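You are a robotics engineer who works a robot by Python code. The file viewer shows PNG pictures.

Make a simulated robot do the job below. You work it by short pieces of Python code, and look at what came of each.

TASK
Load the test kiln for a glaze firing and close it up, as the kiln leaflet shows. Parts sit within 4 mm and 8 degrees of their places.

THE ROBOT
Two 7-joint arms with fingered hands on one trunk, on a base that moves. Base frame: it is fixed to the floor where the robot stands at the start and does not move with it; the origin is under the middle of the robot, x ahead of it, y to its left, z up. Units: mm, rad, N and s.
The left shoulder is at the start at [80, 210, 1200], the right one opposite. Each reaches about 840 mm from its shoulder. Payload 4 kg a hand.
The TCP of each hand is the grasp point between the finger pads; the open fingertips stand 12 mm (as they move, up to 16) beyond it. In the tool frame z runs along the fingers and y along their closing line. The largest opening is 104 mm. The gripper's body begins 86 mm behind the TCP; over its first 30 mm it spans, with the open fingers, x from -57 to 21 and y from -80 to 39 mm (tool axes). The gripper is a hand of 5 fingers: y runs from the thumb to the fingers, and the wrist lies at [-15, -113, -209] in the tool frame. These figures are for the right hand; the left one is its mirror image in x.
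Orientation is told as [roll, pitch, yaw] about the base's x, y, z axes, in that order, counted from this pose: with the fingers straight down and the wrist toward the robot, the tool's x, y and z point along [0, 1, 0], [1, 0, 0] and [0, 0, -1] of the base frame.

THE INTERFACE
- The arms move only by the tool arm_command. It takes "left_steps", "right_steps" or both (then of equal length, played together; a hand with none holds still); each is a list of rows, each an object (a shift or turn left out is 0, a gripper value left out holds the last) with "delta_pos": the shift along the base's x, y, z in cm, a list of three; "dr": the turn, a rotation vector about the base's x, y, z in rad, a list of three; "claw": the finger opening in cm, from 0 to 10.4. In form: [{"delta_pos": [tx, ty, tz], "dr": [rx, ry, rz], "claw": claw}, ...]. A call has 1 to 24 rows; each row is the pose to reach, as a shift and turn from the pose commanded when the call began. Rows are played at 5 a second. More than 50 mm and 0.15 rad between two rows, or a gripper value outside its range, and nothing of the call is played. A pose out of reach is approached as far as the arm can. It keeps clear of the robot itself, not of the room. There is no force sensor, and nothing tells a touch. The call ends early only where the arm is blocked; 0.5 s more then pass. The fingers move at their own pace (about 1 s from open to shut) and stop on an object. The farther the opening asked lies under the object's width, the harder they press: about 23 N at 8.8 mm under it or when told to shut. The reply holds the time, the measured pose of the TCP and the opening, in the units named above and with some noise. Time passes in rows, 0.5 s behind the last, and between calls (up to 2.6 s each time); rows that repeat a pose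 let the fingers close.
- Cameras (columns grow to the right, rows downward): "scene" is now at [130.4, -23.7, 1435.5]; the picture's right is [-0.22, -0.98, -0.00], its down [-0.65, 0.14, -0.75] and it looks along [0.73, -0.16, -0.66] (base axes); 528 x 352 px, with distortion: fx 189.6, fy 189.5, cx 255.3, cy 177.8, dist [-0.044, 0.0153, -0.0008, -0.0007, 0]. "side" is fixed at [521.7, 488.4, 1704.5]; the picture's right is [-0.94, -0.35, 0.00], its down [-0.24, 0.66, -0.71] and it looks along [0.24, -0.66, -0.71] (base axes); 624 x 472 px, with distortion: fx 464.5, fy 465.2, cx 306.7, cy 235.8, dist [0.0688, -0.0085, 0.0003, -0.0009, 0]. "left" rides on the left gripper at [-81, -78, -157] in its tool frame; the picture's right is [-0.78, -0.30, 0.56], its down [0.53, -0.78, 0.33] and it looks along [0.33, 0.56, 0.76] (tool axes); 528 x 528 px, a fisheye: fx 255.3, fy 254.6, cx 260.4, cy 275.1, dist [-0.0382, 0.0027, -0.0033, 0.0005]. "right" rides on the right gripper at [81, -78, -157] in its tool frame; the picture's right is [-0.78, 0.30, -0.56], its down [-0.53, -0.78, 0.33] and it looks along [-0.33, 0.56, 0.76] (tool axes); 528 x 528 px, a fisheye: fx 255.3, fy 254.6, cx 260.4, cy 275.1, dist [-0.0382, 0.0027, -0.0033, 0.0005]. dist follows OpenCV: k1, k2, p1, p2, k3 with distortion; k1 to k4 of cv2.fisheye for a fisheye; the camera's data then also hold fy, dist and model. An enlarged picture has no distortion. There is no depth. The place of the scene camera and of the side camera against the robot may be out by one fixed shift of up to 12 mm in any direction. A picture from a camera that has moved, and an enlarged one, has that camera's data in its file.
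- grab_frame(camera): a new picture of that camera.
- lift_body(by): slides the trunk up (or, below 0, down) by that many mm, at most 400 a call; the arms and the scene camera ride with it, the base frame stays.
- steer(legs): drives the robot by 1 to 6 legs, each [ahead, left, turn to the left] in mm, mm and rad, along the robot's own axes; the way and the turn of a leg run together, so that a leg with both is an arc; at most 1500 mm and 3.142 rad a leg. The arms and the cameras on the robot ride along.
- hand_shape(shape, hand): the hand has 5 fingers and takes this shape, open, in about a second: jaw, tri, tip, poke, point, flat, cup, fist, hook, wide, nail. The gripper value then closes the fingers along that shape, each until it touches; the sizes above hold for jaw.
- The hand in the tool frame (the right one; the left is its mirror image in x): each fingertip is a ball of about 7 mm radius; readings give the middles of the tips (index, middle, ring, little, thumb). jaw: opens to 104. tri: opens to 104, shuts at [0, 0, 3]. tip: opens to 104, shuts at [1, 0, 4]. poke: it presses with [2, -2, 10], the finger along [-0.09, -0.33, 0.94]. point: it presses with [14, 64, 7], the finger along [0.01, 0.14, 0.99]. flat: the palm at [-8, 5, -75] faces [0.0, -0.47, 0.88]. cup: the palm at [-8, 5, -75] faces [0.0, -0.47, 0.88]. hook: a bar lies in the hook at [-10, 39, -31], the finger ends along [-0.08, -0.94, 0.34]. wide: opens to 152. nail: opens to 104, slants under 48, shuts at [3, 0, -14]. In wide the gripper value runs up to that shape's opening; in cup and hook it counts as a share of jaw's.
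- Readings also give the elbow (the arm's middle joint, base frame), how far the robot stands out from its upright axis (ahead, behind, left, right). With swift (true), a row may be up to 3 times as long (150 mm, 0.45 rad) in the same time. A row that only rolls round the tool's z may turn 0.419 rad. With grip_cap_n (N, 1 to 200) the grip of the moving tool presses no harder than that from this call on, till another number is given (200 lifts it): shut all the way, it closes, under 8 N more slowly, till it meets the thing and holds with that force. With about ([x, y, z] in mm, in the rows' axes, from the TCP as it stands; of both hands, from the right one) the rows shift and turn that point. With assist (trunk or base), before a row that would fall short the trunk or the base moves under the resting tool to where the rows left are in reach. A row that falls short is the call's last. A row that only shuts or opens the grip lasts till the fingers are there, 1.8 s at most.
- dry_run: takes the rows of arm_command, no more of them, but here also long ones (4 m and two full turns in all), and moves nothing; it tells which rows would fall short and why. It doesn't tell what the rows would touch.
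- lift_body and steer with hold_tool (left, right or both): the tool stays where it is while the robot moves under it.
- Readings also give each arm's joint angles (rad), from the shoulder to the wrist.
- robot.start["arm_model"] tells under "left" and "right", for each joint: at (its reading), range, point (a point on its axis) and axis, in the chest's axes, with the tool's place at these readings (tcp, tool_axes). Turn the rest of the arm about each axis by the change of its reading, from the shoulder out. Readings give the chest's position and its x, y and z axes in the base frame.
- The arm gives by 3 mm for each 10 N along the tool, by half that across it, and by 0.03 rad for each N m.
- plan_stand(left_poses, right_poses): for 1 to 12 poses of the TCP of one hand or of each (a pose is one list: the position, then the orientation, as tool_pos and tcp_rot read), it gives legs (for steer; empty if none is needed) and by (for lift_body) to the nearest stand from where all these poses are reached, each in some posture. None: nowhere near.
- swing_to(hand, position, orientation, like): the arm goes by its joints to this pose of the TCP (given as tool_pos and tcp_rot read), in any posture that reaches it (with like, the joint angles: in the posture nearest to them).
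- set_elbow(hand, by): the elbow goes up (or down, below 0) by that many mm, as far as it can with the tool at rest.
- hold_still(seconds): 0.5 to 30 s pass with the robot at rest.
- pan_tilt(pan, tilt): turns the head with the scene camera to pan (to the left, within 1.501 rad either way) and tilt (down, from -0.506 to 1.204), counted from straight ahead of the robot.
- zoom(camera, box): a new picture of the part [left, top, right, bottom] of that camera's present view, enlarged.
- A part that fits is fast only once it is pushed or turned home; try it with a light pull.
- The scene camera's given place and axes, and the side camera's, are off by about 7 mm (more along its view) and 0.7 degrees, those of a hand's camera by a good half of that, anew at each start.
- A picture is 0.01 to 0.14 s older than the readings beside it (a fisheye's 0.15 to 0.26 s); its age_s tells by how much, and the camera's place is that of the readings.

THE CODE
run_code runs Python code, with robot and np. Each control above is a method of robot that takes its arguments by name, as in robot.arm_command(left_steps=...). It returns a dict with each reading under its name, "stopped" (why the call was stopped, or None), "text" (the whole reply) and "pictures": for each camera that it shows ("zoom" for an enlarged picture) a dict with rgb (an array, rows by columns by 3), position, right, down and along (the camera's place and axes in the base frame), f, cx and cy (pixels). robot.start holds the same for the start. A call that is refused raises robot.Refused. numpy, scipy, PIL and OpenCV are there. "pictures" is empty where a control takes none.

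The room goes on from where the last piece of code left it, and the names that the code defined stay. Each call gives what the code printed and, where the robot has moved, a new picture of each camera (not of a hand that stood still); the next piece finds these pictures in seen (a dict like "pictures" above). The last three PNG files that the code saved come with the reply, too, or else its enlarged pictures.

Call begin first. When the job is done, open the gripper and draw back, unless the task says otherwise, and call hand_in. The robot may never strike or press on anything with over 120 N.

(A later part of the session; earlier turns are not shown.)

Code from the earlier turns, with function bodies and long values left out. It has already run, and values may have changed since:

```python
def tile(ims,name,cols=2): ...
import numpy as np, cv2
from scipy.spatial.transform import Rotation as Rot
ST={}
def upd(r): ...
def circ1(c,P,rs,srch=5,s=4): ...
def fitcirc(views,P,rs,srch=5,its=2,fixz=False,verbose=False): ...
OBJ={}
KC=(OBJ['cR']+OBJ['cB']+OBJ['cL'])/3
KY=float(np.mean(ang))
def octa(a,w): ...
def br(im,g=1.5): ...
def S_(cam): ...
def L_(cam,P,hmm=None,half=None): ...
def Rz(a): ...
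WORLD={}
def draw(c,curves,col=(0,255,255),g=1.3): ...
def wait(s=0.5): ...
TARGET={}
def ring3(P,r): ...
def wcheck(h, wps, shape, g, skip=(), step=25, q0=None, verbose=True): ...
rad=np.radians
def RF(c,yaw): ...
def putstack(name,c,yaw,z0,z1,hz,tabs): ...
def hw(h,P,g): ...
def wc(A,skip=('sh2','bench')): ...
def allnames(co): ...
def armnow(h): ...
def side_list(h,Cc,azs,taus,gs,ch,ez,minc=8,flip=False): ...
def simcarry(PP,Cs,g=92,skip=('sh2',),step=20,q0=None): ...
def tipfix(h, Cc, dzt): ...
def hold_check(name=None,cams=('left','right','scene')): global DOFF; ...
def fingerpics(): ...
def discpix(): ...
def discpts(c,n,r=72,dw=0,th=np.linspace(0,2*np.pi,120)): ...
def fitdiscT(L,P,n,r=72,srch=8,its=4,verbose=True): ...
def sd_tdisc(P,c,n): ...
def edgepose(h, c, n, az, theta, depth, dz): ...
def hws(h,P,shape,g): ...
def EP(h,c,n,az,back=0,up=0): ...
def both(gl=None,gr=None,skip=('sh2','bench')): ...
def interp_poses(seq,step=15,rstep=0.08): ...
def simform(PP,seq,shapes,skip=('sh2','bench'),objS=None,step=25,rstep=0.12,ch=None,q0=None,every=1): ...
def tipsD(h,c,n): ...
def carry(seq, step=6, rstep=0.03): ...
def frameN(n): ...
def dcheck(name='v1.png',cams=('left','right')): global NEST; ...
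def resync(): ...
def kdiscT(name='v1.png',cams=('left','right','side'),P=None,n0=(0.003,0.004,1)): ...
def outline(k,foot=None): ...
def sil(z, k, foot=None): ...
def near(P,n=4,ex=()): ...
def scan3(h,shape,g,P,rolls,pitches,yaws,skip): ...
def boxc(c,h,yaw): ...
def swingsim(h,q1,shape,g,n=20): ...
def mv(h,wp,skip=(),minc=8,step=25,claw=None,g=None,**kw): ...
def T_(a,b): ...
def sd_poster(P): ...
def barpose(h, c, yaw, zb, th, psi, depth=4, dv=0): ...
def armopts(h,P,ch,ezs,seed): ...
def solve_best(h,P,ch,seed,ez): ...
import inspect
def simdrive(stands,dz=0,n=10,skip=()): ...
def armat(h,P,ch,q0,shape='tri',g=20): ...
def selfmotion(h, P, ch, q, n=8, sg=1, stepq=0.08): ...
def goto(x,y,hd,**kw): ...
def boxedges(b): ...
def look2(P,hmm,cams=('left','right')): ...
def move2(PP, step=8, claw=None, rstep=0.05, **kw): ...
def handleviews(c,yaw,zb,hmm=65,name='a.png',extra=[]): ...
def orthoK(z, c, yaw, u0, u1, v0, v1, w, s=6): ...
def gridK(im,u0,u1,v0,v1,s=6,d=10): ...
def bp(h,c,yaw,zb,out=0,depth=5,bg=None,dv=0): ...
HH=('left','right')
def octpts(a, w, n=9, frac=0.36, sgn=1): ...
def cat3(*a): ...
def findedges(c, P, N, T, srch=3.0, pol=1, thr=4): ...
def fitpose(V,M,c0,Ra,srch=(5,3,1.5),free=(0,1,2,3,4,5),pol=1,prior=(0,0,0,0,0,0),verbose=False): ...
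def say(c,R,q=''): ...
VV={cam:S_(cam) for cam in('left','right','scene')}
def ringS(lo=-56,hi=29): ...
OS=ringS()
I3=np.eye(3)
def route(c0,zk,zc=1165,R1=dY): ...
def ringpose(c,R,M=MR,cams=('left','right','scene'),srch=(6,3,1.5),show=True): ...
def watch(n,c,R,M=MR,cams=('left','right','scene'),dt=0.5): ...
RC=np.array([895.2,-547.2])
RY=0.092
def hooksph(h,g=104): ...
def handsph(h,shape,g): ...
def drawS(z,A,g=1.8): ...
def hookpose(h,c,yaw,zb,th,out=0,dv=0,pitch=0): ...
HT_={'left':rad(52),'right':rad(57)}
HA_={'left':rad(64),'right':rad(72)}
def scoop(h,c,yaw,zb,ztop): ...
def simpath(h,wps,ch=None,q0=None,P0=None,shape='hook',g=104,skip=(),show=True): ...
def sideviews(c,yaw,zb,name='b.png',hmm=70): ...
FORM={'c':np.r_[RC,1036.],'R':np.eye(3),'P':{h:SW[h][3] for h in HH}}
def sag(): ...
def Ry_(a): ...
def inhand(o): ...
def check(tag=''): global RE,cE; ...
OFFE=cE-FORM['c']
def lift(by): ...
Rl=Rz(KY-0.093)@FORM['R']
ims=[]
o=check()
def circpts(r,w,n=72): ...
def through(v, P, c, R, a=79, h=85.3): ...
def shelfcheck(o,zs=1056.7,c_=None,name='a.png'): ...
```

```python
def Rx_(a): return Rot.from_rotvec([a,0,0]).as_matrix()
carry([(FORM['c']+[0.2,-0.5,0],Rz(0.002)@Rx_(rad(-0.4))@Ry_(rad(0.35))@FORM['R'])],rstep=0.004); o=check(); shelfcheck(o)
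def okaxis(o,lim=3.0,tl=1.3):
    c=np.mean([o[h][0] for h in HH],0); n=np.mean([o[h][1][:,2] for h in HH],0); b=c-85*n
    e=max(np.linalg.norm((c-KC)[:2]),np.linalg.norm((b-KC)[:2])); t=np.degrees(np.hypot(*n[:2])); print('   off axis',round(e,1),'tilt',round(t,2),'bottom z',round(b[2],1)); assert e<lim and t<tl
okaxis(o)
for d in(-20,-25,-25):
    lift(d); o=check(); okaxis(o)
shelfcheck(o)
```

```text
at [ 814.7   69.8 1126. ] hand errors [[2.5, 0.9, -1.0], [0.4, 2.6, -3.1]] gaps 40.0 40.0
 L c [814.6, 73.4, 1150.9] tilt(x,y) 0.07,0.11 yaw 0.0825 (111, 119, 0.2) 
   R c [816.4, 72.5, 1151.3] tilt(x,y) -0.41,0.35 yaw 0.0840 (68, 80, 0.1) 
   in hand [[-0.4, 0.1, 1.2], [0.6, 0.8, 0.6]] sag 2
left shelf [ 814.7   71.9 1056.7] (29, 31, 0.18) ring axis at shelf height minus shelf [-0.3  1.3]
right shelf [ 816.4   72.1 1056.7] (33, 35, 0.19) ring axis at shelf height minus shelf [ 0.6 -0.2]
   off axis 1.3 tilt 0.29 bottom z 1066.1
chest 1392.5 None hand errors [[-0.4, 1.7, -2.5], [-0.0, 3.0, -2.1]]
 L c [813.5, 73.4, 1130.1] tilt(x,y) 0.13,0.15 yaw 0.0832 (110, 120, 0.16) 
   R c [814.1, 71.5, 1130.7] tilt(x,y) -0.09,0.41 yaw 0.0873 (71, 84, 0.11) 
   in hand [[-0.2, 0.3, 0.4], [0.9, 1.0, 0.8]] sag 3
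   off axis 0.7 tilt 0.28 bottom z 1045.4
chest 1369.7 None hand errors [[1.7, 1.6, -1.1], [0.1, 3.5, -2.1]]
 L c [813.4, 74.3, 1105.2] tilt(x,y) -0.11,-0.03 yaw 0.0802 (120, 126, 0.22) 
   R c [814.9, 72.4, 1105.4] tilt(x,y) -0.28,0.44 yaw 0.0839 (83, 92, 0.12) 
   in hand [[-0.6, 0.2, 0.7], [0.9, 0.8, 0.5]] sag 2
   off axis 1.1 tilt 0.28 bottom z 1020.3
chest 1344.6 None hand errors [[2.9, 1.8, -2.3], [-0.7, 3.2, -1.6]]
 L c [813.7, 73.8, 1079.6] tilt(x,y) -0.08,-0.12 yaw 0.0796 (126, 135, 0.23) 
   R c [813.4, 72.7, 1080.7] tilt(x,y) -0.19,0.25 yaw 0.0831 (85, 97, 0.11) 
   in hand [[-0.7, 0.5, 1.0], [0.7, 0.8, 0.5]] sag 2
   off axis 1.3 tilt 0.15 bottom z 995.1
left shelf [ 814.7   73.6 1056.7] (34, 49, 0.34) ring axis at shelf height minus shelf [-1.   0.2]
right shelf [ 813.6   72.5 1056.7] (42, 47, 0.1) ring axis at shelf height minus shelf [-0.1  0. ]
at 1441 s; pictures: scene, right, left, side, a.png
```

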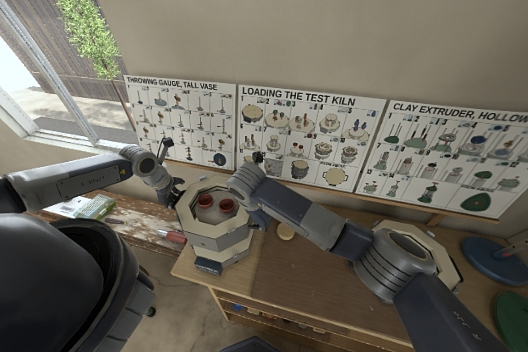

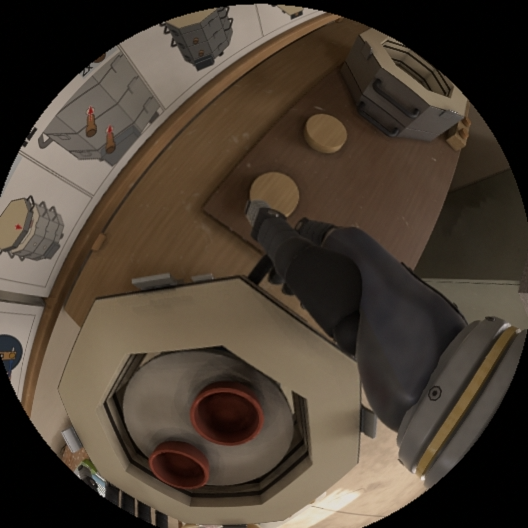

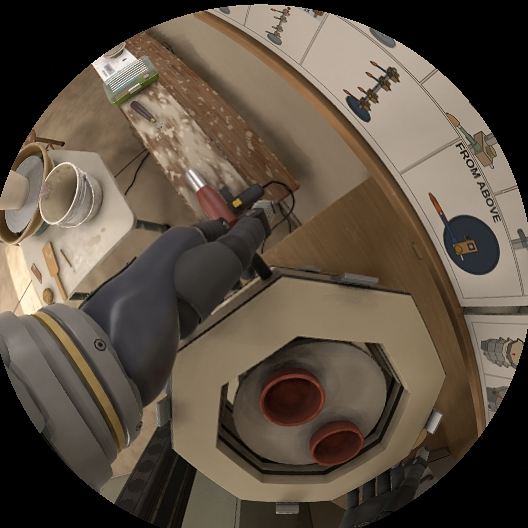

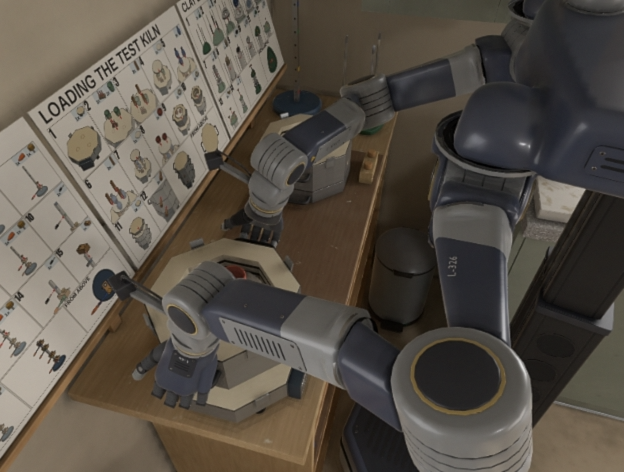

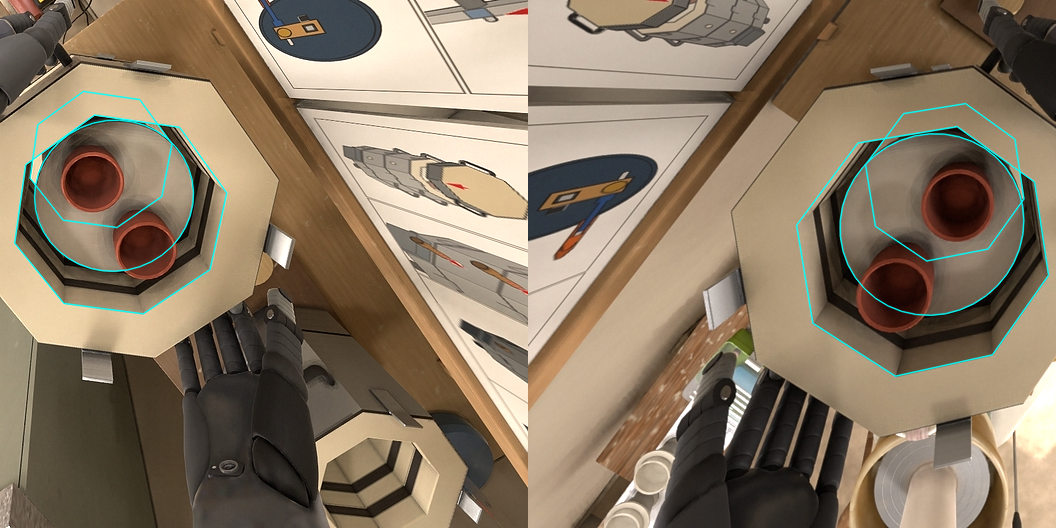

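```python
for d in(-27,-27):
    lift(d); o=check(); okaxis(o)
both(skip=())
def basecheck(zb,ztop,name='a.png',hmm=150,extra=[]):
    ims=[]; rk=RF(KC,KY)
    for cam in('scene','side'):
        S_(cam); z=L_(cam,np.r_[KC[:2],zb]+([-60,0,0] if cam=='scene' else [-30,50,0]),hmm); k=800/z['rgb'].shape[1]
        ims+=[cv2.resize(br(z,1.6),None,fx=k,fy=k,interpolation=cv2.INTER_CUBIC)]
    tile(ims,name,2)
basecheck(935,1026)
```

```text
chest 1317.1 None hand errors [[0.9, 1.5, -2.3], [0.2, 2.0, -3.2]]
 L c [813.0, 73.1, 1053.3] tilt(x,y) 0.23,0.04 yaw 0.0806 (129, 138, 0.2) 
   R c [814.3, 72.7, 1054.3] tilt(x,y) -0.17,0.27 yaw 0.0831 (97, 107, 0.12) 
   in hand [[-0.6, 0.5, 1.0], [0.9, 1.1, 0.7]] sag 2
   off axis 1.1 tilt 0.16 bottom z 968.8
chest 1289.8 None hand errors [[-0.2, 1.0, -2.9], [-0.2, 3.6, -2.4]]
 L c [811.9, 73.6, 1025.6] tilt(x,y) -0.49,-0.15 yaw 0.0792 (92, 101, 0.17) 
   R c [813.5, 71.8, 1026.4] tilt(x,y) -0.96,0.32 yaw 0.0829 (71, 80, 0.18) 
   in hand [[-1.0, 0.5, 0.9], [1.3, 1.0, 0.8]] sag 1
   off axis 1.8 tilt 0.73 bottom z 941.0
pair 161 L (52.2, 'kiln') (52.0, 'kiln') R (54.0, 'kiln') elbows [458.8, 294.4, 1305.9] [689.3, -353.5, 1177.4] chest 1289.8
at 1444 s; pictures: scene, right, left, side, a.png
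```

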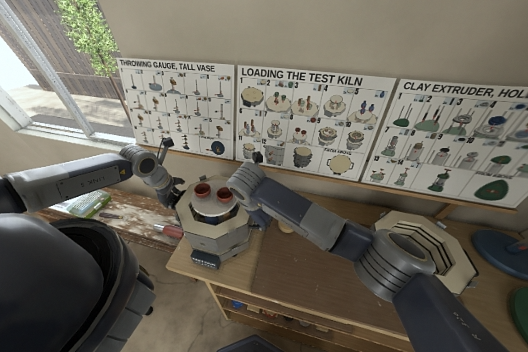

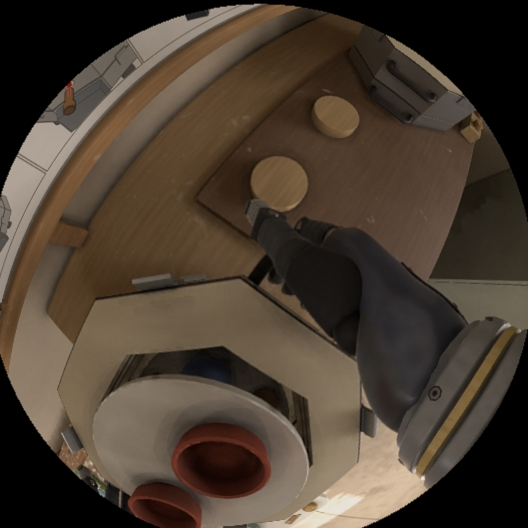

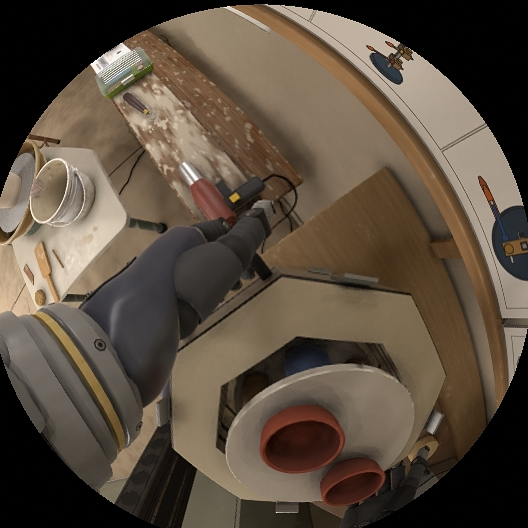

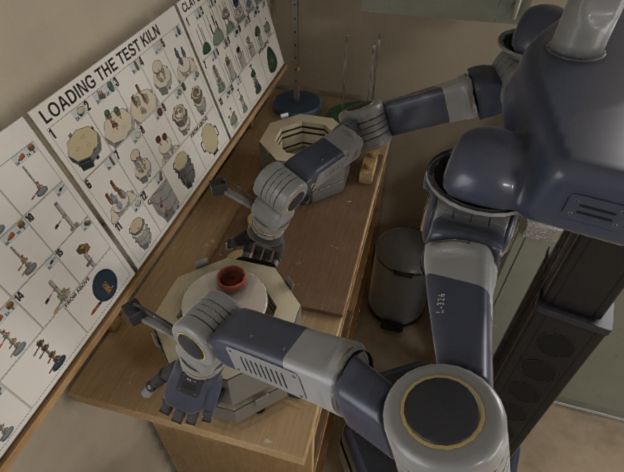

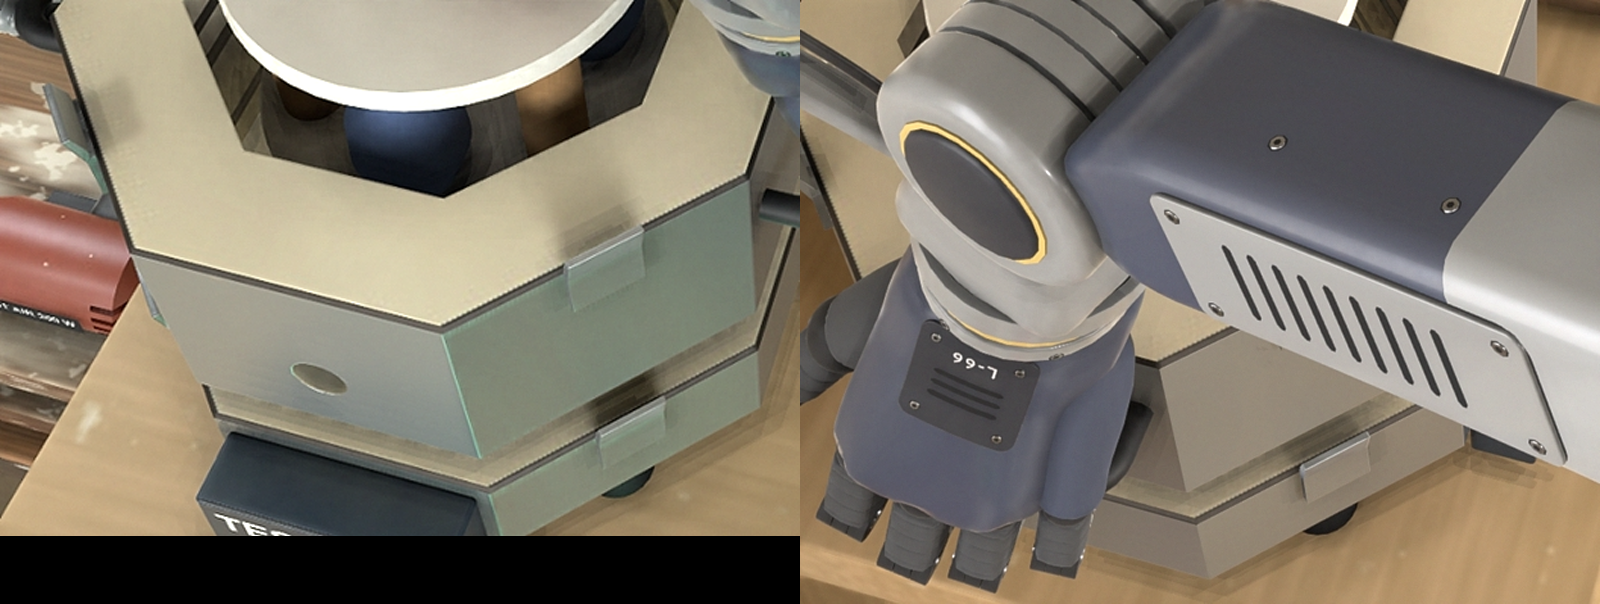

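```python
carry([(FORM['c']+[1,0,0],FORM['R'])]); o=check(); okaxis(o)
for d in(-8,-7,-6):
    lift(d); o=check(); okaxis(o,lim=4,tl=1.6)
lift(-6); OFFE_=OFFE.copy(); o=ringpose(np.r_[KC[:2],1005.2],Rz(KY))
lift(-6); o=ringpose(np.r_[KC[:2],1005.2],Rz(KY)); print(FORM['c'],sag())
basecheck(925,1005)
```

```text
at [ 815.7   69.8 1002. ] hand errors [[0.9, 1.3, -2.6], [0.3, 3.4, -1.4]] gaps 40.0 39.7
 L c [813.4, 73.0, 1026.6] tilt(x,y) -0.05,0.13 yaw 0.0799 (91, 104, 0.17) 
   R c [815.1, 73.2, 1027.7] tilt(x,y) -0.16,0.55 yaw 0.0822 (72, 82, 0.17) 
   in hand [[-0.7, 0.4, 0.4], [0.6, 0.9, 1.4]] sag 1
   off axis 0.9 tilt 0.36 bottom z 942.1
chest 1281.4 None hand errors [[1.8, 1.9, -3.0], [0.4, 3.6, -2.6]]
 L c [813.9, 73.5, 1019.2] tilt(x,y) -0.36,-0.20 yaw 0.0785 (84, 93, 0.17) 
   R c [815.2, 72.2, 1017.7] tilt(x,y) -0.84,0.43 yaw 0.0818 (73, 82, 0.17) 
   in hand [[-1.0, 0.7, 0.8], [1.3, 1.2, 1.0]] sag 2
   off axis 1.0 tilt 0.61 bottom z 933.5
chest 1274.0 None hand errors [[2.5, 2.1, -2.7], [0.6, 3.3, -2.7]]
 L c [815.3, 73.1, 1011.7] tilt(x,y) -0.05,0.06 yaw 0.0823 (83, 92, 0.16) 
   R c [815.4, 71.1, 1010.0] tilt(x,y) -0.75,0.67 yaw 0.0836 (76, 81, 0.16) 
   in hand [[-0.6, 0.4, 0.7], [1.3, 1.0, 1.2]] sag 2
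   off axis 1.7 tilt 0.54 bottom z 925.8
chest 1268.6 None hand errors [[2.1, 0.8, -2.2], [0.3, 2.1, -1.7]]
 L c [814.2, 73.2, 1005.8] tilt(x,y) -0.07,0.07 yaw 0.0809 (78, 84, 0.19) 
   R c [815.4, 71.0, 1005.6] tilt(x,y) -0.85,0.99 yaw 0.0820 (72, 75, 0.16) 
   in hand [[-1.0, 1.0, 0.9], [0.9, 1.2, 1.4]] sag 1
   off axis 1.4 tilt 0.7 bottom z 920.7
chest 1264.3 None hand errors [[0.7, 2.5, -0.2], [-1.3, 0.7, -0.0]]
left c [815.4, 73.9, 1004.6] tilt(x,y) 0.15,0.12 yaw 0.0834 (79, 84, 0.21)
right c [815.8, 71.9, 1003.7] tilt(x,y) -0.60,0.83 yaw 0.0831 (73, 75, 0.16)
scene c [816.1, 74.1, 1006.7] tilt(x,y) -1.00,-0.38 yaw 0.0802 (71, 106, 0.36)
chest 1259.1 None hand errors [[0.9, 2.0, -0.5], [-0.4, 1.4, 0.5]]
left c [815.2, 73.8, 1004.9] tilt(x,y) 0.10,0.20 yaw 0.0826 (80, 86, 0.17)
right c [817.0, 71.6, 1003.2] tilt(x,y) -0.93,1.28 yaw 0.0801 (69, 73, 0.14)
scene c [815.2, 73.1, 1008.1] tilt(x,y) -0.78,-0.12 yaw 0.0782 (67, 98, 0.33)
[815.7  69.8 969. ] [[[-1, -1, 0], [0, 0, 0], [0, 0, 0], [0, 0, -2]], [[-1, 0, 0], [0, 0, 0], [0, 0, 0], [0, 1, 0]]]
at 1452 s; pictures: scene, right, left, side, a.png
```

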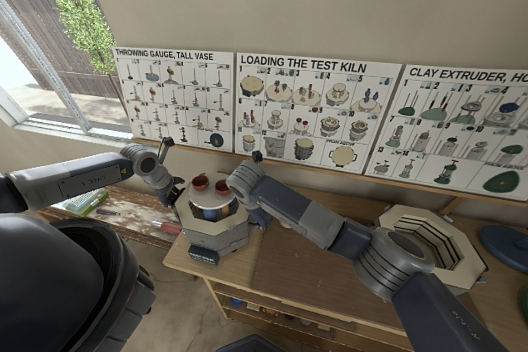

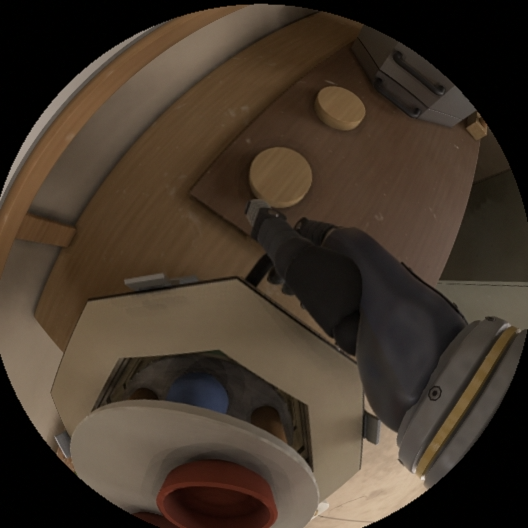

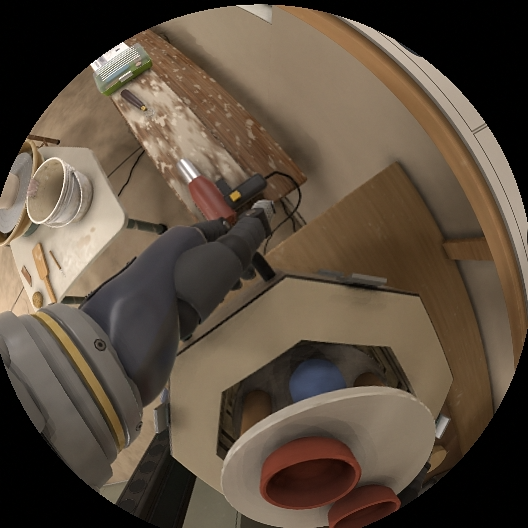

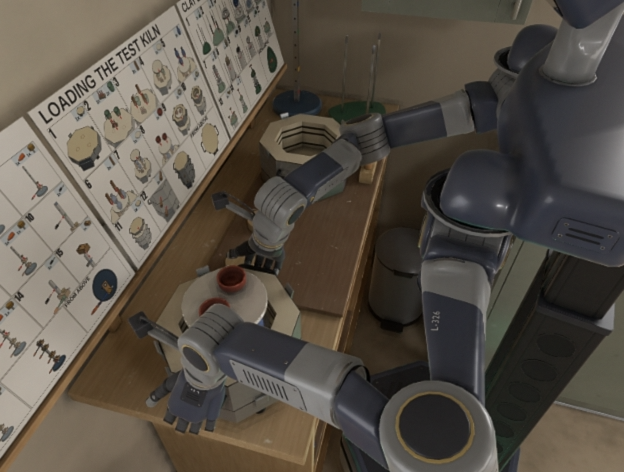

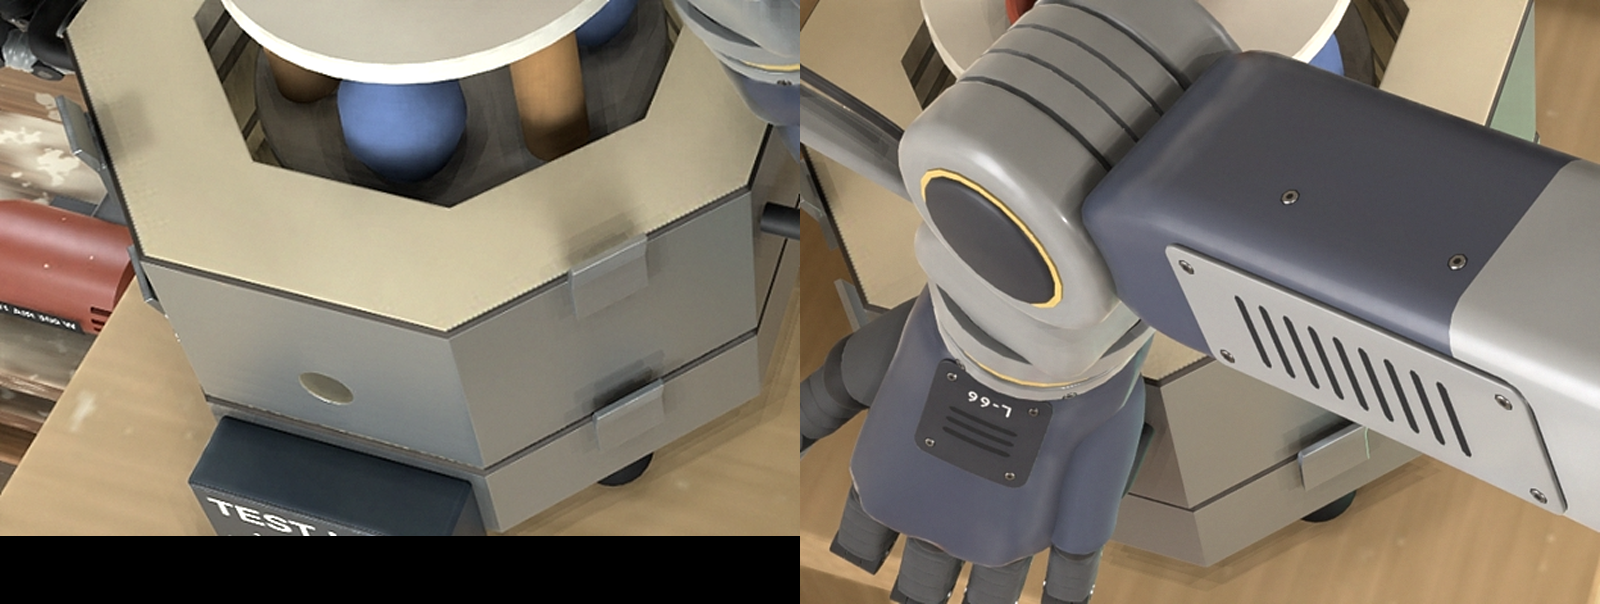

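```python
putstack('kr',KC,KY,920,1005.2,[976],[1005.2])
def unscoop(h,c,yaw,zb): return [hookpose(h,c,yaw,zb-9,HT_[h]+0.05,out=3),hookpose(h,c,yaw,zb-9,HT_[h]+0.08,out=35),hookpose(h,c,yaw,zb+25,HT_[h]+0.08,out=37)]
UW={h:unscoop(h,KC,KY,976) for h in HH}
for h in HH: simpath(h,UW[h])
for i in range(3): move2({h:UW[h][i] for h in HH},step=4)
both(skip=())
o=ringpose(np.r_[KC[:2],1005.2],Rz(KY))
```

```text
left [822. 176. 962.] hand (6.6, 'kr_h0L') arm (83.7, 'b1') margin (0.23, 1) e 0.0 [1.64, 1.61, -1.89, 1.78, -1.73, 0.95, -1.21]
left [820. 208. 961.] hand (5.4, 'kr_h0L') arm (85.4, 'b1') margin (0.2, 1) e 0.0 [1.67, 1.62, -1.9, 1.72, -1.7, 0.95, -1.31]
left [819. 210. 995.] hand (9.8, 'kr_h0L') arm (101.6, 'b1') margin (0.18, 1) e 0.0 [1.69, 1.68, -1.82, 1.74, -1.62, 1.01, -1.34]
right [839. -28. 958.] hand (5.9, 'kr_h0R') arm (72.2, 'b2') margin (0.41, 6) e 0.0 [-0.47, 1.22, -1.25, 1.01, -2.36, 1.6, -0.44]
right [841. -60. 956.] hand (6.6, 'kr_h0R') arm (73.6, 'b2') margin (0.37, 6) e 0.0 [-0.38, 1.2, -1.27, 1.1, -2.37, 1.64, -0.45]
right [842. -62. 990.] hand (9.6, 'kr_h0R') arm (88.0, 'b2') margin (0.3, 6) e 0.0 [-0.37, 1.25, -1.24, 1.14, -2.34, 1.71, -0.46]
errors {'left': [0.1, -2.2, 0.7], 'right': [-0.9, -1.4, -0.7]}
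errors {'left': [-2.5, 0.3, -0.6], 'right': [0.0, -0.5, 0.1]}
errors {'left': [1.1, 0.0, 0.7], 'right': [-0.3, -0.5, 0.7]}
pair 179 L (11.3, 'kr_h0L') (74.0, 'kiln') R (12.2, 'kr_h0R') elbows [445.3, 289.5, 1299.1] [696.4, -370.8, 1162.0] chest 1259.1
left c [814.9, 72.4, 1004.8] tilt(x,y) 0.19,0.09 yaw 0.0798 (83, 91, 0.17)
right c [816.4, 71.9, 1005.3] tilt(x,y) 0.12,-0.21 yaw 0.0834 (61, 77, 0.14)
scene c [816.2, 74.3, 1004.7] tilt(x,y) 0.04,-0.14 yaw 0.0829 (65, 100, 0.23)
at 1459 s; pictures: scene, right, left, side
```

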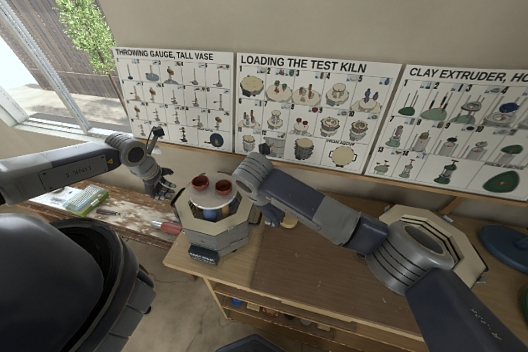

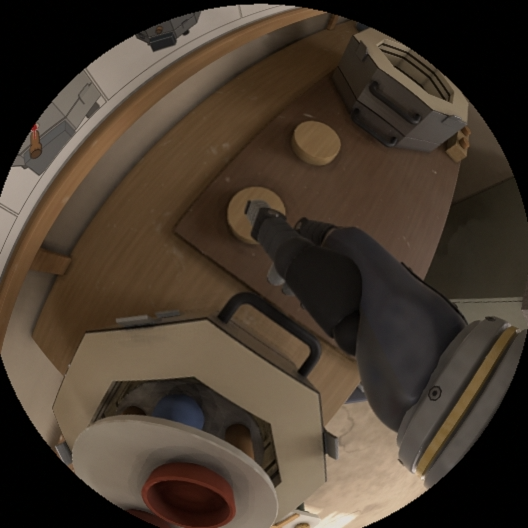

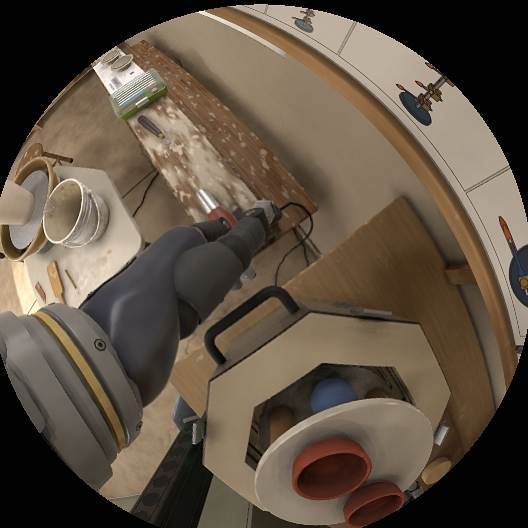

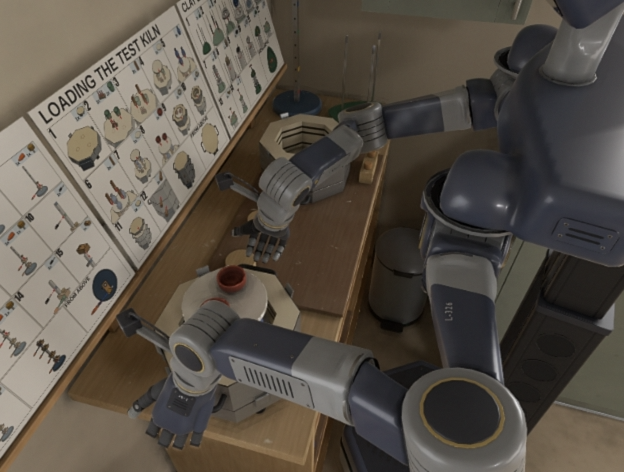

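```python
r=upd(robot.lift_body(by=175)); wait(); both(skip=())
def route2(WW,step=20,minc=15,shape='hook',g=104):
    # WW: list of {hand:pose}; checked in my model first
    for h in HH:
        c_=wcheck(h,[w[h] for w in WW],shape,g,skip=(),step=10); assert c_>minc,c_
    for w in WW: move2(w,step=step,rstep=0.08)
WW=[{h:hookpose(h,[813,-150],KY,1175,HT_[h]+0.08,out=33) for h in HH},{h:hookpose(h,[835,-380],RY,1160,HA_[h],out=33) for h in HH},{h:hookpose(h,RC,RY,1135,HA_[h],out=33) for h in HH}]
route2(WW); both(skip=())
upd(robot.pan_tilt(pan=-0.6,tilt=0.65))
r=upd(robot.lift_body(by=-115)); wait(); both(skip=())
o=ringpose(np.r_[RC,986.],Rz(RY))
print(ST['left_joint angles'],ST['right_joint angles'])
```

```text
pair 179 L (109.5, 'poster') (152.0, 'l3') R (109.9, 'poster') elbows [447.9, 288.4, 1474.2] [698.5, -370.6, 1332.6] chest 1428.9
clearance (61.8, 'b2', [821.0, -45.0, 1166.0]) joint margin 0.18 q [-0.41, 1.48, -1.77, 0.72, -1.83, 1.46, -0.25] elbow [ 738. -137. 1405.]
clearance (46.8, 'cab', [923.0, -678.0, 1115.0]) joint margin 0.22 q [0.95, 1.22, -1.38, 1.12, -2.24, 1.24, -1.7] elbow [ 535. -677. 1324.]
errors {'left': [-0.0, -0.5, -0.2], 'right': [-0.3, -0.7, 2.2]}
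errors {'left': [-0.5, -1.1, 0.8], 'right': [0.1, 0.8, -0.8]}
errors {'left': [1.2, -0.3, -0.5], 'right': [-0.8, -1.0, -1.0]}
pair 119 L (72.7, 'poster') (329.0, 'l2') R (41.9, 'cab') elbows [742.7, -134.3, 1411.0] [529.0, -686.3, 1340.6] chest 1430.9
pair 118 L (33.0, 'st_h1L') (227.0, 'l2') R (32.9, 'st_h1R') elbows [740.7, -134.8, 1293.4] [529.9, -684.5, 1221.2] chest 1316.7
left c [893.6, -547.2, 986.9] tilt(x,y) 0.21,-0.29 yaw 0.0932 (119, 126, 0.21)
right c [895.5, -547.2, 988.3] tilt(x,y) -0.11,0.14 yaw 0.0943 (76, 83, 0.11)
scene c [899.1, -549.3, 982.3] tilt(x,y) -0.01,1.18 yaw 0.0794 (58, 133, 0.77)
[-0.379, 1.478, -1.768, 0.763, -1.836, 1.463, -0.222] [0.977, 1.257, -1.449, 1.164, -2.197, 1.222, -1.644]
at 1477 s; pictures: scene, right, left, side
```

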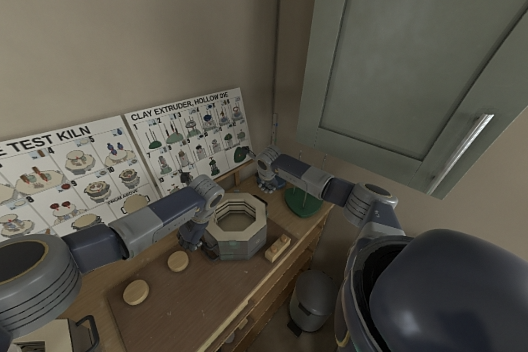

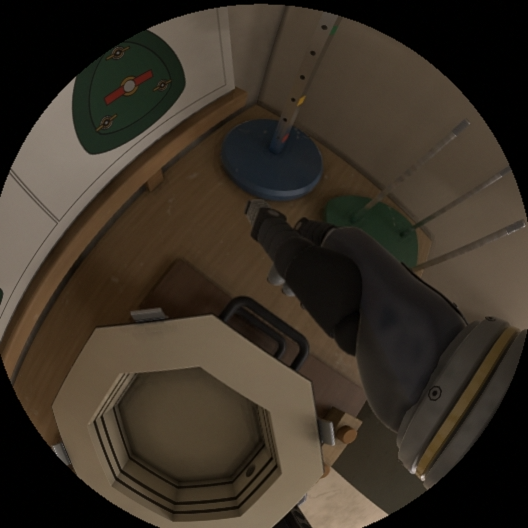

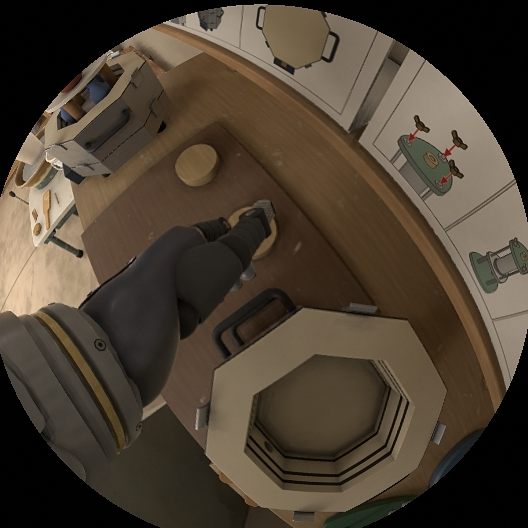

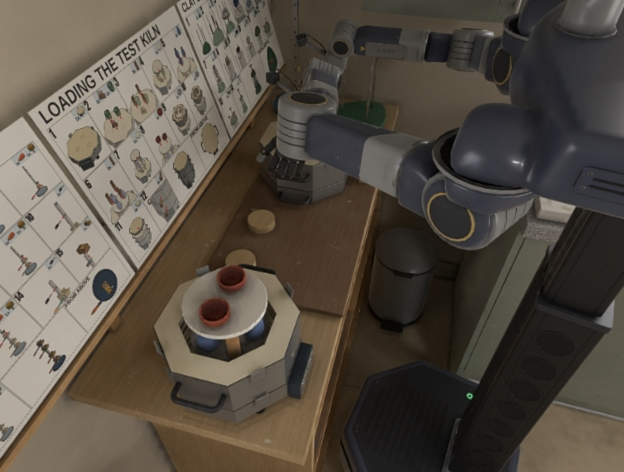

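```python
RC=np.array([894.6,-547.2]); RY=0.093; putstack('st',RC,RY,860.5,986.5,[881,957.3],[986.5])
def scoop(h,c,yaw,zb,ztop,pt=rad(1.1)):
    return [hookpose(h,c,yaw,ztop,HA_[h],out=33),hookpose(h,c,yaw,zb-6,HA_[h],out=31,pitch=pt),hookpose(h,c,yaw,zb-7,(HA_[h]+HT_[h])/2+0.03,out=6,pitch=pt),hookpose(h,c,yaw,zb-6,HT_[h],out=0,pitch=pt)]
SW={h:scoop(h,RC,RY,957.3,1020) for h in HH}
for h in HH: simpath(h,SW[h][1:])
for i,st in((1,6),(2,5),(3,5)): move2({h:SW[h][i] for h in HH},step=st,rstep=0.04)
both(skip=())
o=ringpose(np.r_[RC,987.],Rz(RY),cams=HH)
Z=handleviews(RC,RY,957.3,hmm=60); sideviews(RC,RY,957.3)
```

```text
left [ 899. -416.  938.] hand (5.0, 'st_h1L') arm (106.5, 'st_t01') margin (0.55, 6) e 0.0 [-0.45, 1.35, -1.79, 0.6, -1.86, 1.34, -0.27]
left [ 901. -441.  941.] hand (3.9, 'st_h1L') arm (106.6, 'st_t01') margin (0.5, 4) e 0.0 [-0.49, 1.34, -1.76, 0.54, -1.85, 1.28, -0.28]
left [ 902. -446.  948.] hand (4.1, 'st_h1L') arm (109.3, 'st_t01') margin (0.55, 4) e 0.0 [-0.37, 1.35, -1.76, 0.72, -1.88, 1.17, -0.18]
right [ 923. -676.  931.] hand (5.0, 'st_h1R') arm (46.5, 'cab') margin (0.61, 5) e 0.0 [0.92, 1.15, -1.51, 1.03, -2.25, 1.1, -1.66]
right [ 920. -651.  935.] hand (5.5, 'st_h1R') arm (67.7, 'cab') margin (0.62, 5) e 0.0 [0.92, 1.14, -1.47, 1.05, -2.17, 1.13, -1.68]
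right [ 920. -645.  944.] hand (3.9, 'st_h1R') arm (55.3, 'cab') margin (0.72, 5) e 0.0 [0.92, 1.14, -1.38, 0.96, -2.01, 1.17, -1.81]
errors {'left': [2.6, -0.6, 1.5], 'right': [0.4, 0.8, 0.7]}
errors {'left': [-1.2, 0.9, -2.1], 'right': [-0.3, 0.2, 0.5]}
errors {'left': [0.7, 0.9, 0.6], 'right': [-0.9, 0.3, -0.6]}
pair 160 L (3.1, 'st_h1L') (193.0, 'l2') R (4.4, 'st_h1R') elbows [739.9, -125.7, 1253.6] [540.4, -671.7, 1189.8] chest 1316.7
left c [893.9, -545.9, 986.4] tilt(x,y) 0.16,-0.09 yaw 0.0930 (120, 124, 0.18)
right c [895.6, -547.9, 987.3] tilt(x,y) -0.11,0.43 yaw 0.0930 (91, 101, 0.1)
at 1486 s; pictures: scene, right, left, side, a.png, b.png
```

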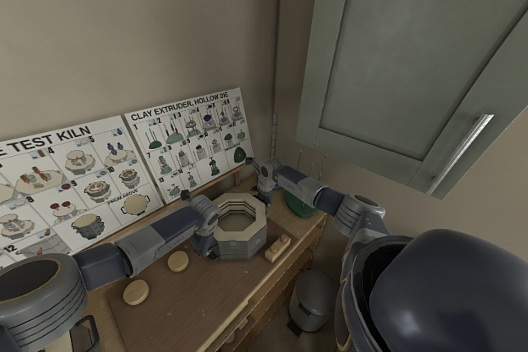

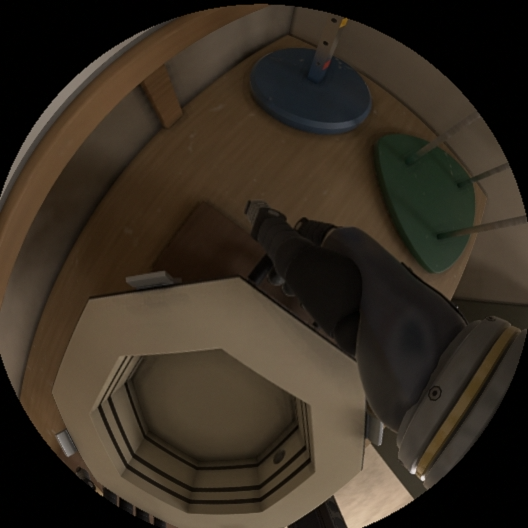

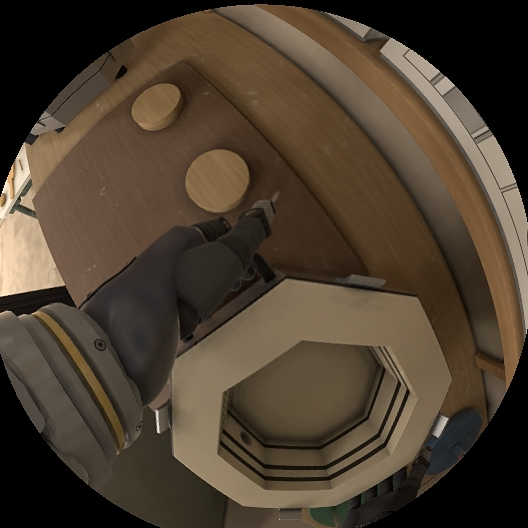

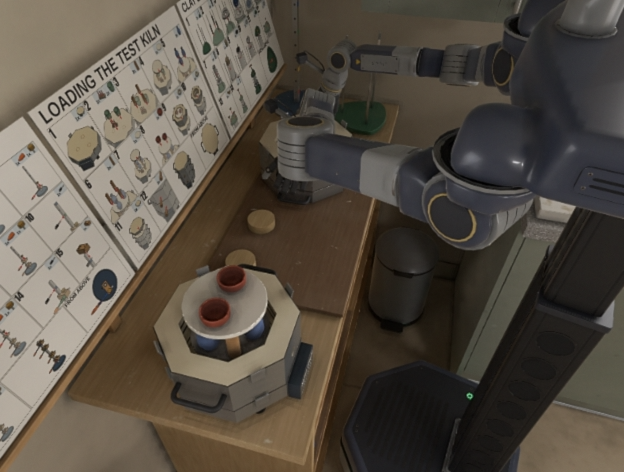

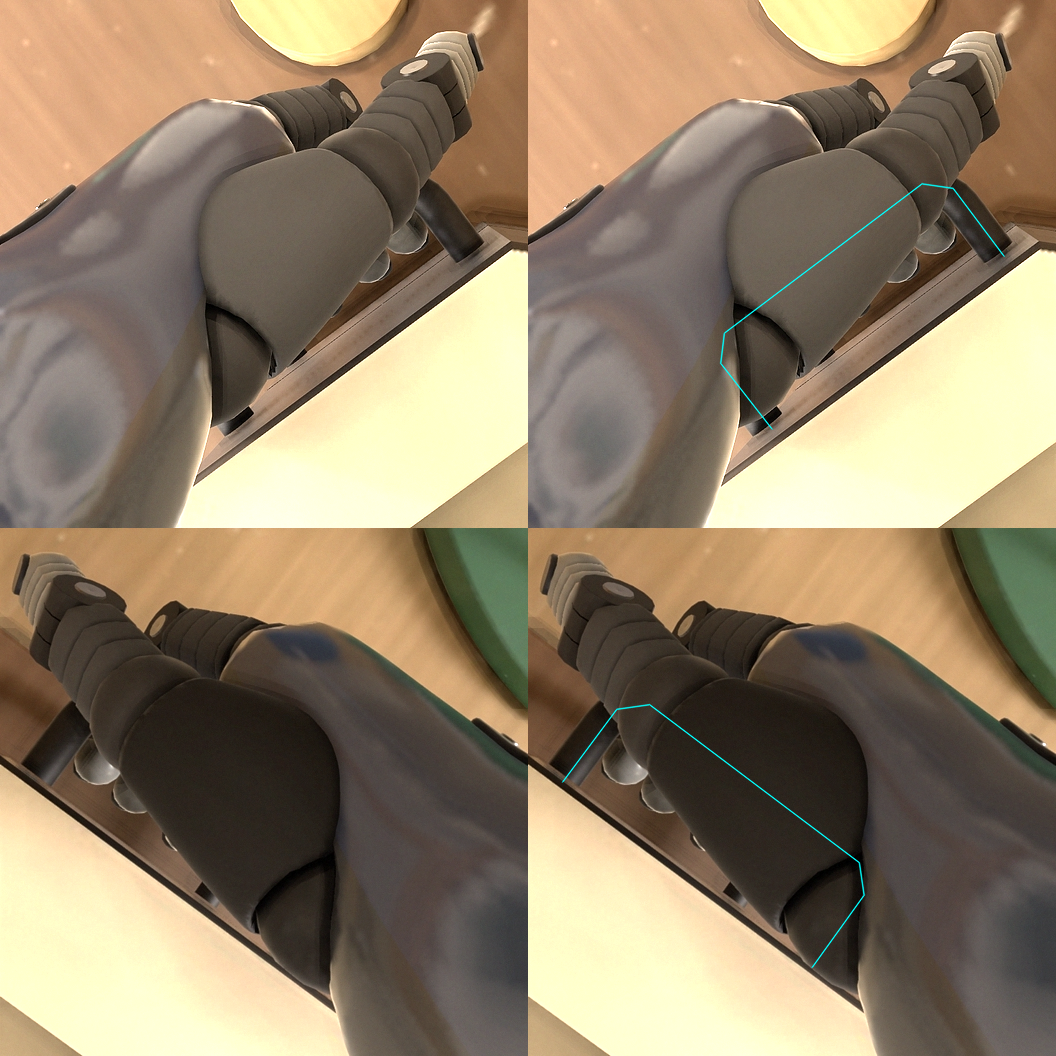

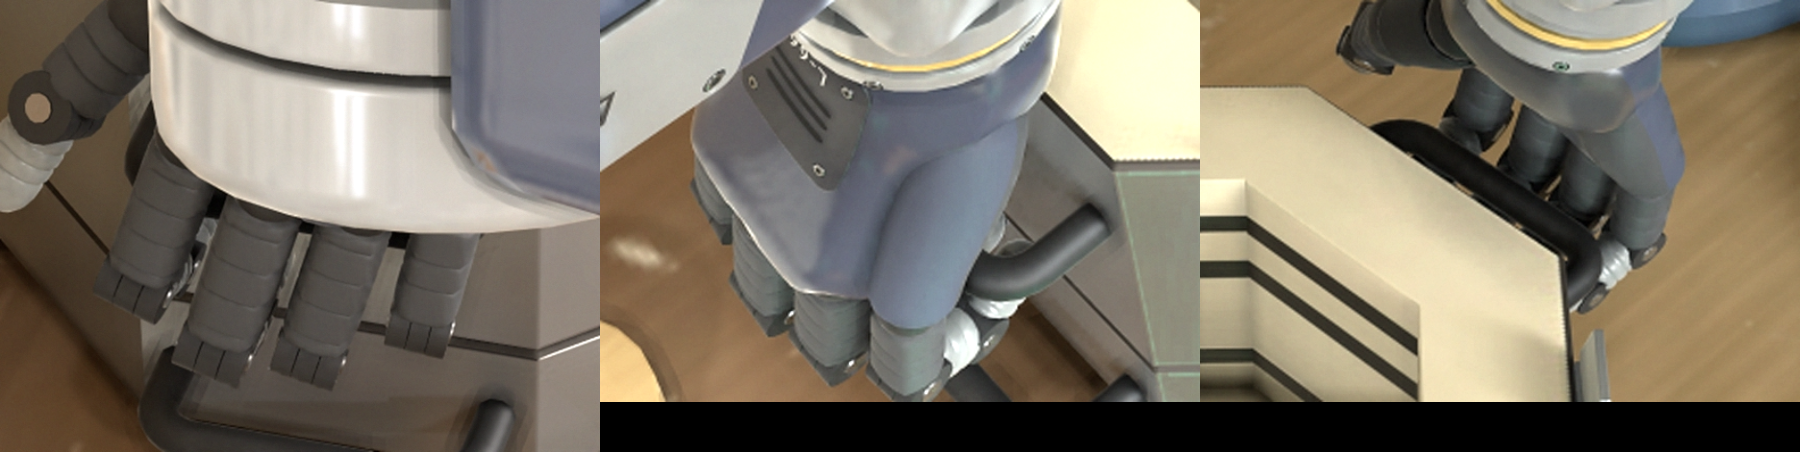

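```python
FORM={'c':np.r_[RC,951.3],'R':np.eye(3),'P':{h:SW[h][3] for h in HH}}
carry([(np.r_[RC,972.],I3)],step=2)
RE=Rz(RY); o=check(); wait(3); o=check(); IH0=inhand(o)
n=np.mean([o[h][1][:,2] for h in HH],0); assert np.degrees(np.hypot(*n[:2]))<2
putstack('st',RC,RY,860.5,901,[881],[])
lift(22); o=check()
carry([(FORM['c']+[-32,48,0],I3)],step=5); o=check(); both(skip=())
print(wc(np.c_[OS[:,:3]@Rz(RY).T+FORM['c'],OS[:,3]],()))
```

```text
at [ 894.6 -547.2  972. ] hand errors [[1.2, 0.2, -1.6], [1.6, 0.3, -3.3]] gaps 39.6 40.0
 L c [894.3, -547.9, 997.2] tilt(x,y) 0.09,-0.79 yaw 0.0940 (118, 120, 0.18) 
   R c [896.1, -547.5, 997.2] tilt(x,y) -0.21,-0.22 yaw 0.0942 (98, 105, 0.12) 
   in hand [[1.0, 1.0, 1.3], [0.8, 0.1, -0.5]] sag 1
 L c [893.9, -547.7, 996.8] tilt(x,y) -0.02,-0.75 yaw 0.0933 (114, 120, 0.15) 
   R c [895.8, -547.3, 996.7] tilt(x,y) -0.33,-0.17 yaw 0.0925 (97, 104, 0.13) 
   in hand [[0.6, 0.9, 1.6], [0.9, 0.3, -0.2]] sag 2
chest 1335.9 None hand errors [[1.2, -1.8, -1.2], [0.4, -0.6, -3.0]]
 L c [894.9, -547.0, 1018.5] tilt(x,y) -0.42,-0.63 yaw 0.0927 (112, 120, 0.17) 
   R c [894.8, -549.5, 1019.3] tilt(x,y) -0.57,-0.20 yaw 0.0939 (98, 105, 0.13) 
   in hand [[-0.1, -0.1, -0.3], [-0.1, -0.6, -0.1]] sag 1
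at [ 862.6 -499.2  994. ] hand errors [[0.5, -1.4, -1.0], [0.9, 0.4, -2.9]] gaps 40.2 40.0
 L c [862.7, -498.5, 1019.5] tilt(x,y) -0.18,-0.61 yaw 0.0925 (113, 115, 0.18) 
   R c [862.9, -500.1, 1020.6] tilt(x,y) -0.38,-0.08 yaw 0.0931 (94, 103, 0.14) 
   in hand [[-0.3, -0.5, -0.3], [-0.2, -0.3, 0.1]] sag 2
pair 163 L (86.3, 'st_h0L') (195.0, 'l2') R (51.1, 'cabh') elbows [759.5, -63.5, 1293.2] [507.4, -681.7, 1202.4] chest 1336.2
(37.0, 'st_body')
at 1497 s; pictures: scene, right, left, side
```

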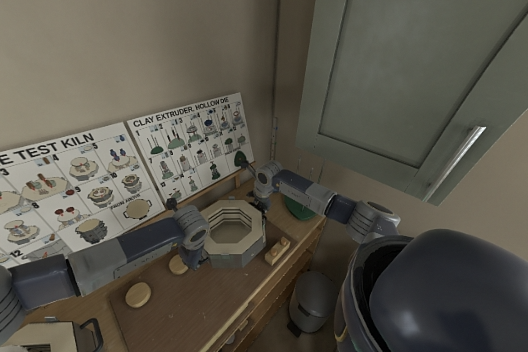

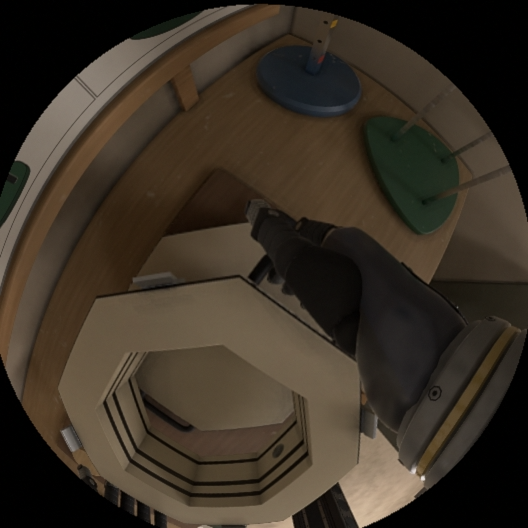

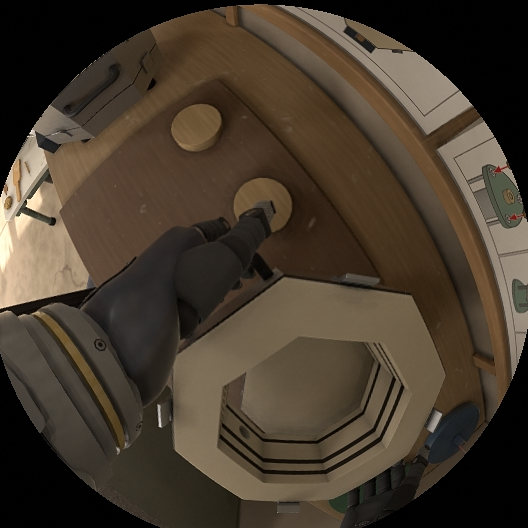

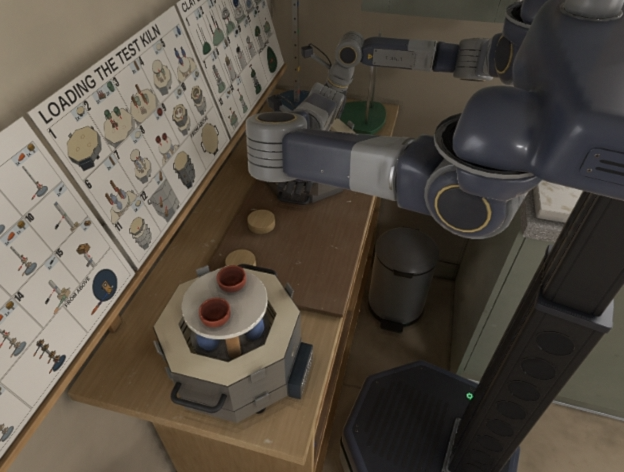

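```python
for d in(40,40,38): lift(d)
o=check(); both(skip=())
Rl=Rz(KY-0.093)@Rx_(rad(-0.45))@Ry_(rad(0.25))@FORM['R']
carry([(np.array([822,-350,1135.]),Rl)],step=7); o=check(); assert abs(inhand(o)-IH0).max()<3
carry([(np.array([812,-200,1170.]),Rl)],step=7); o=check(); assert abs(inhand(o)-IH0).max()<3
both(skip=()); upd(robot.pan_tilt(pan=0.45,tilt=0.75))
```

```text
chest 1377.0 None hand errors [[1.9, -2.0, -1.9], [1.2, 1.2, -3.1]]
chest 1418.4 None hand errors [[1.2, -1.1, -1.3], [1.4, 0.2, -2.5]]
chest 1454.7 None hand errors [[1.4, -1.0, -0.8], [0.3, 0.6, -3.1]]
 L c [862.5, -497.2, 1136.6] tilt(x,y) -0.08,-0.62 yaw 0.0936 (98, 102, 0.17) 
   R c [863.1, -499.5, 1136.7] tilt(x,y) -0.23,-0.00 yaw 0.0978 (80, 88, 0.18) 
   in hand [[-0.5, -0.6, -0.6], [0.2, 0.3, 0.3]] sag 2
pair 163 L (93.0, 'poster') (308.0, 'l2') R (37.0, 'cabh') elbows [759.7, -67.9, 1409.2] [505.9, -675.3, 1319.3] chest 1454.7
at [ 822. -350. 1135.] hand errors [[0.9, -1.1, -1.0], [1.4, 1.2, -1.8]] gaps 39.9 40.0
 L c [821.3, -348.0, 1159.8] tilt(x,y) -0.25,-0.19 yaw 0.0846 (111, 117, 0.15) 
   R c [822.5, -350.8, 1159.6] tilt(x,y) -0.37,0.36 yaw 0.0863 (86, 94, 0.1) 
   in hand [[-0.8, -0.3, -0.3], [0.4, 0.4, 0.5]] sag 1
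at [ 812. -200. 1170.] hand errors [[1.3, 0.9, -0.8], [1.1, 2.5, -2.5]] gaps 39.9 40.1
 L c [811.7, -195.5, 1195.0] tilt(x,y) -0.19,-0.05 yaw 0.0815 (114, 119, 0.17) 
   R c [812.1, -198.2, 1195.0] tilt(x,y) -0.41,0.39 yaw 0.0835 (75, 84, 0.1) 
   in hand [[-2.0, 0.1, 0.1], [0.7, 1.0, 0.5]] sag 2
pair 162 L (74.4, 'b2') (105.0, 'l2') R (127.6, 'cab') elbows [660.7, 222.9, 1484.2] [627.6, -598.4, 1315.6] chest 1451.3
at 1514 s; pictures: scene, right, left, side
```

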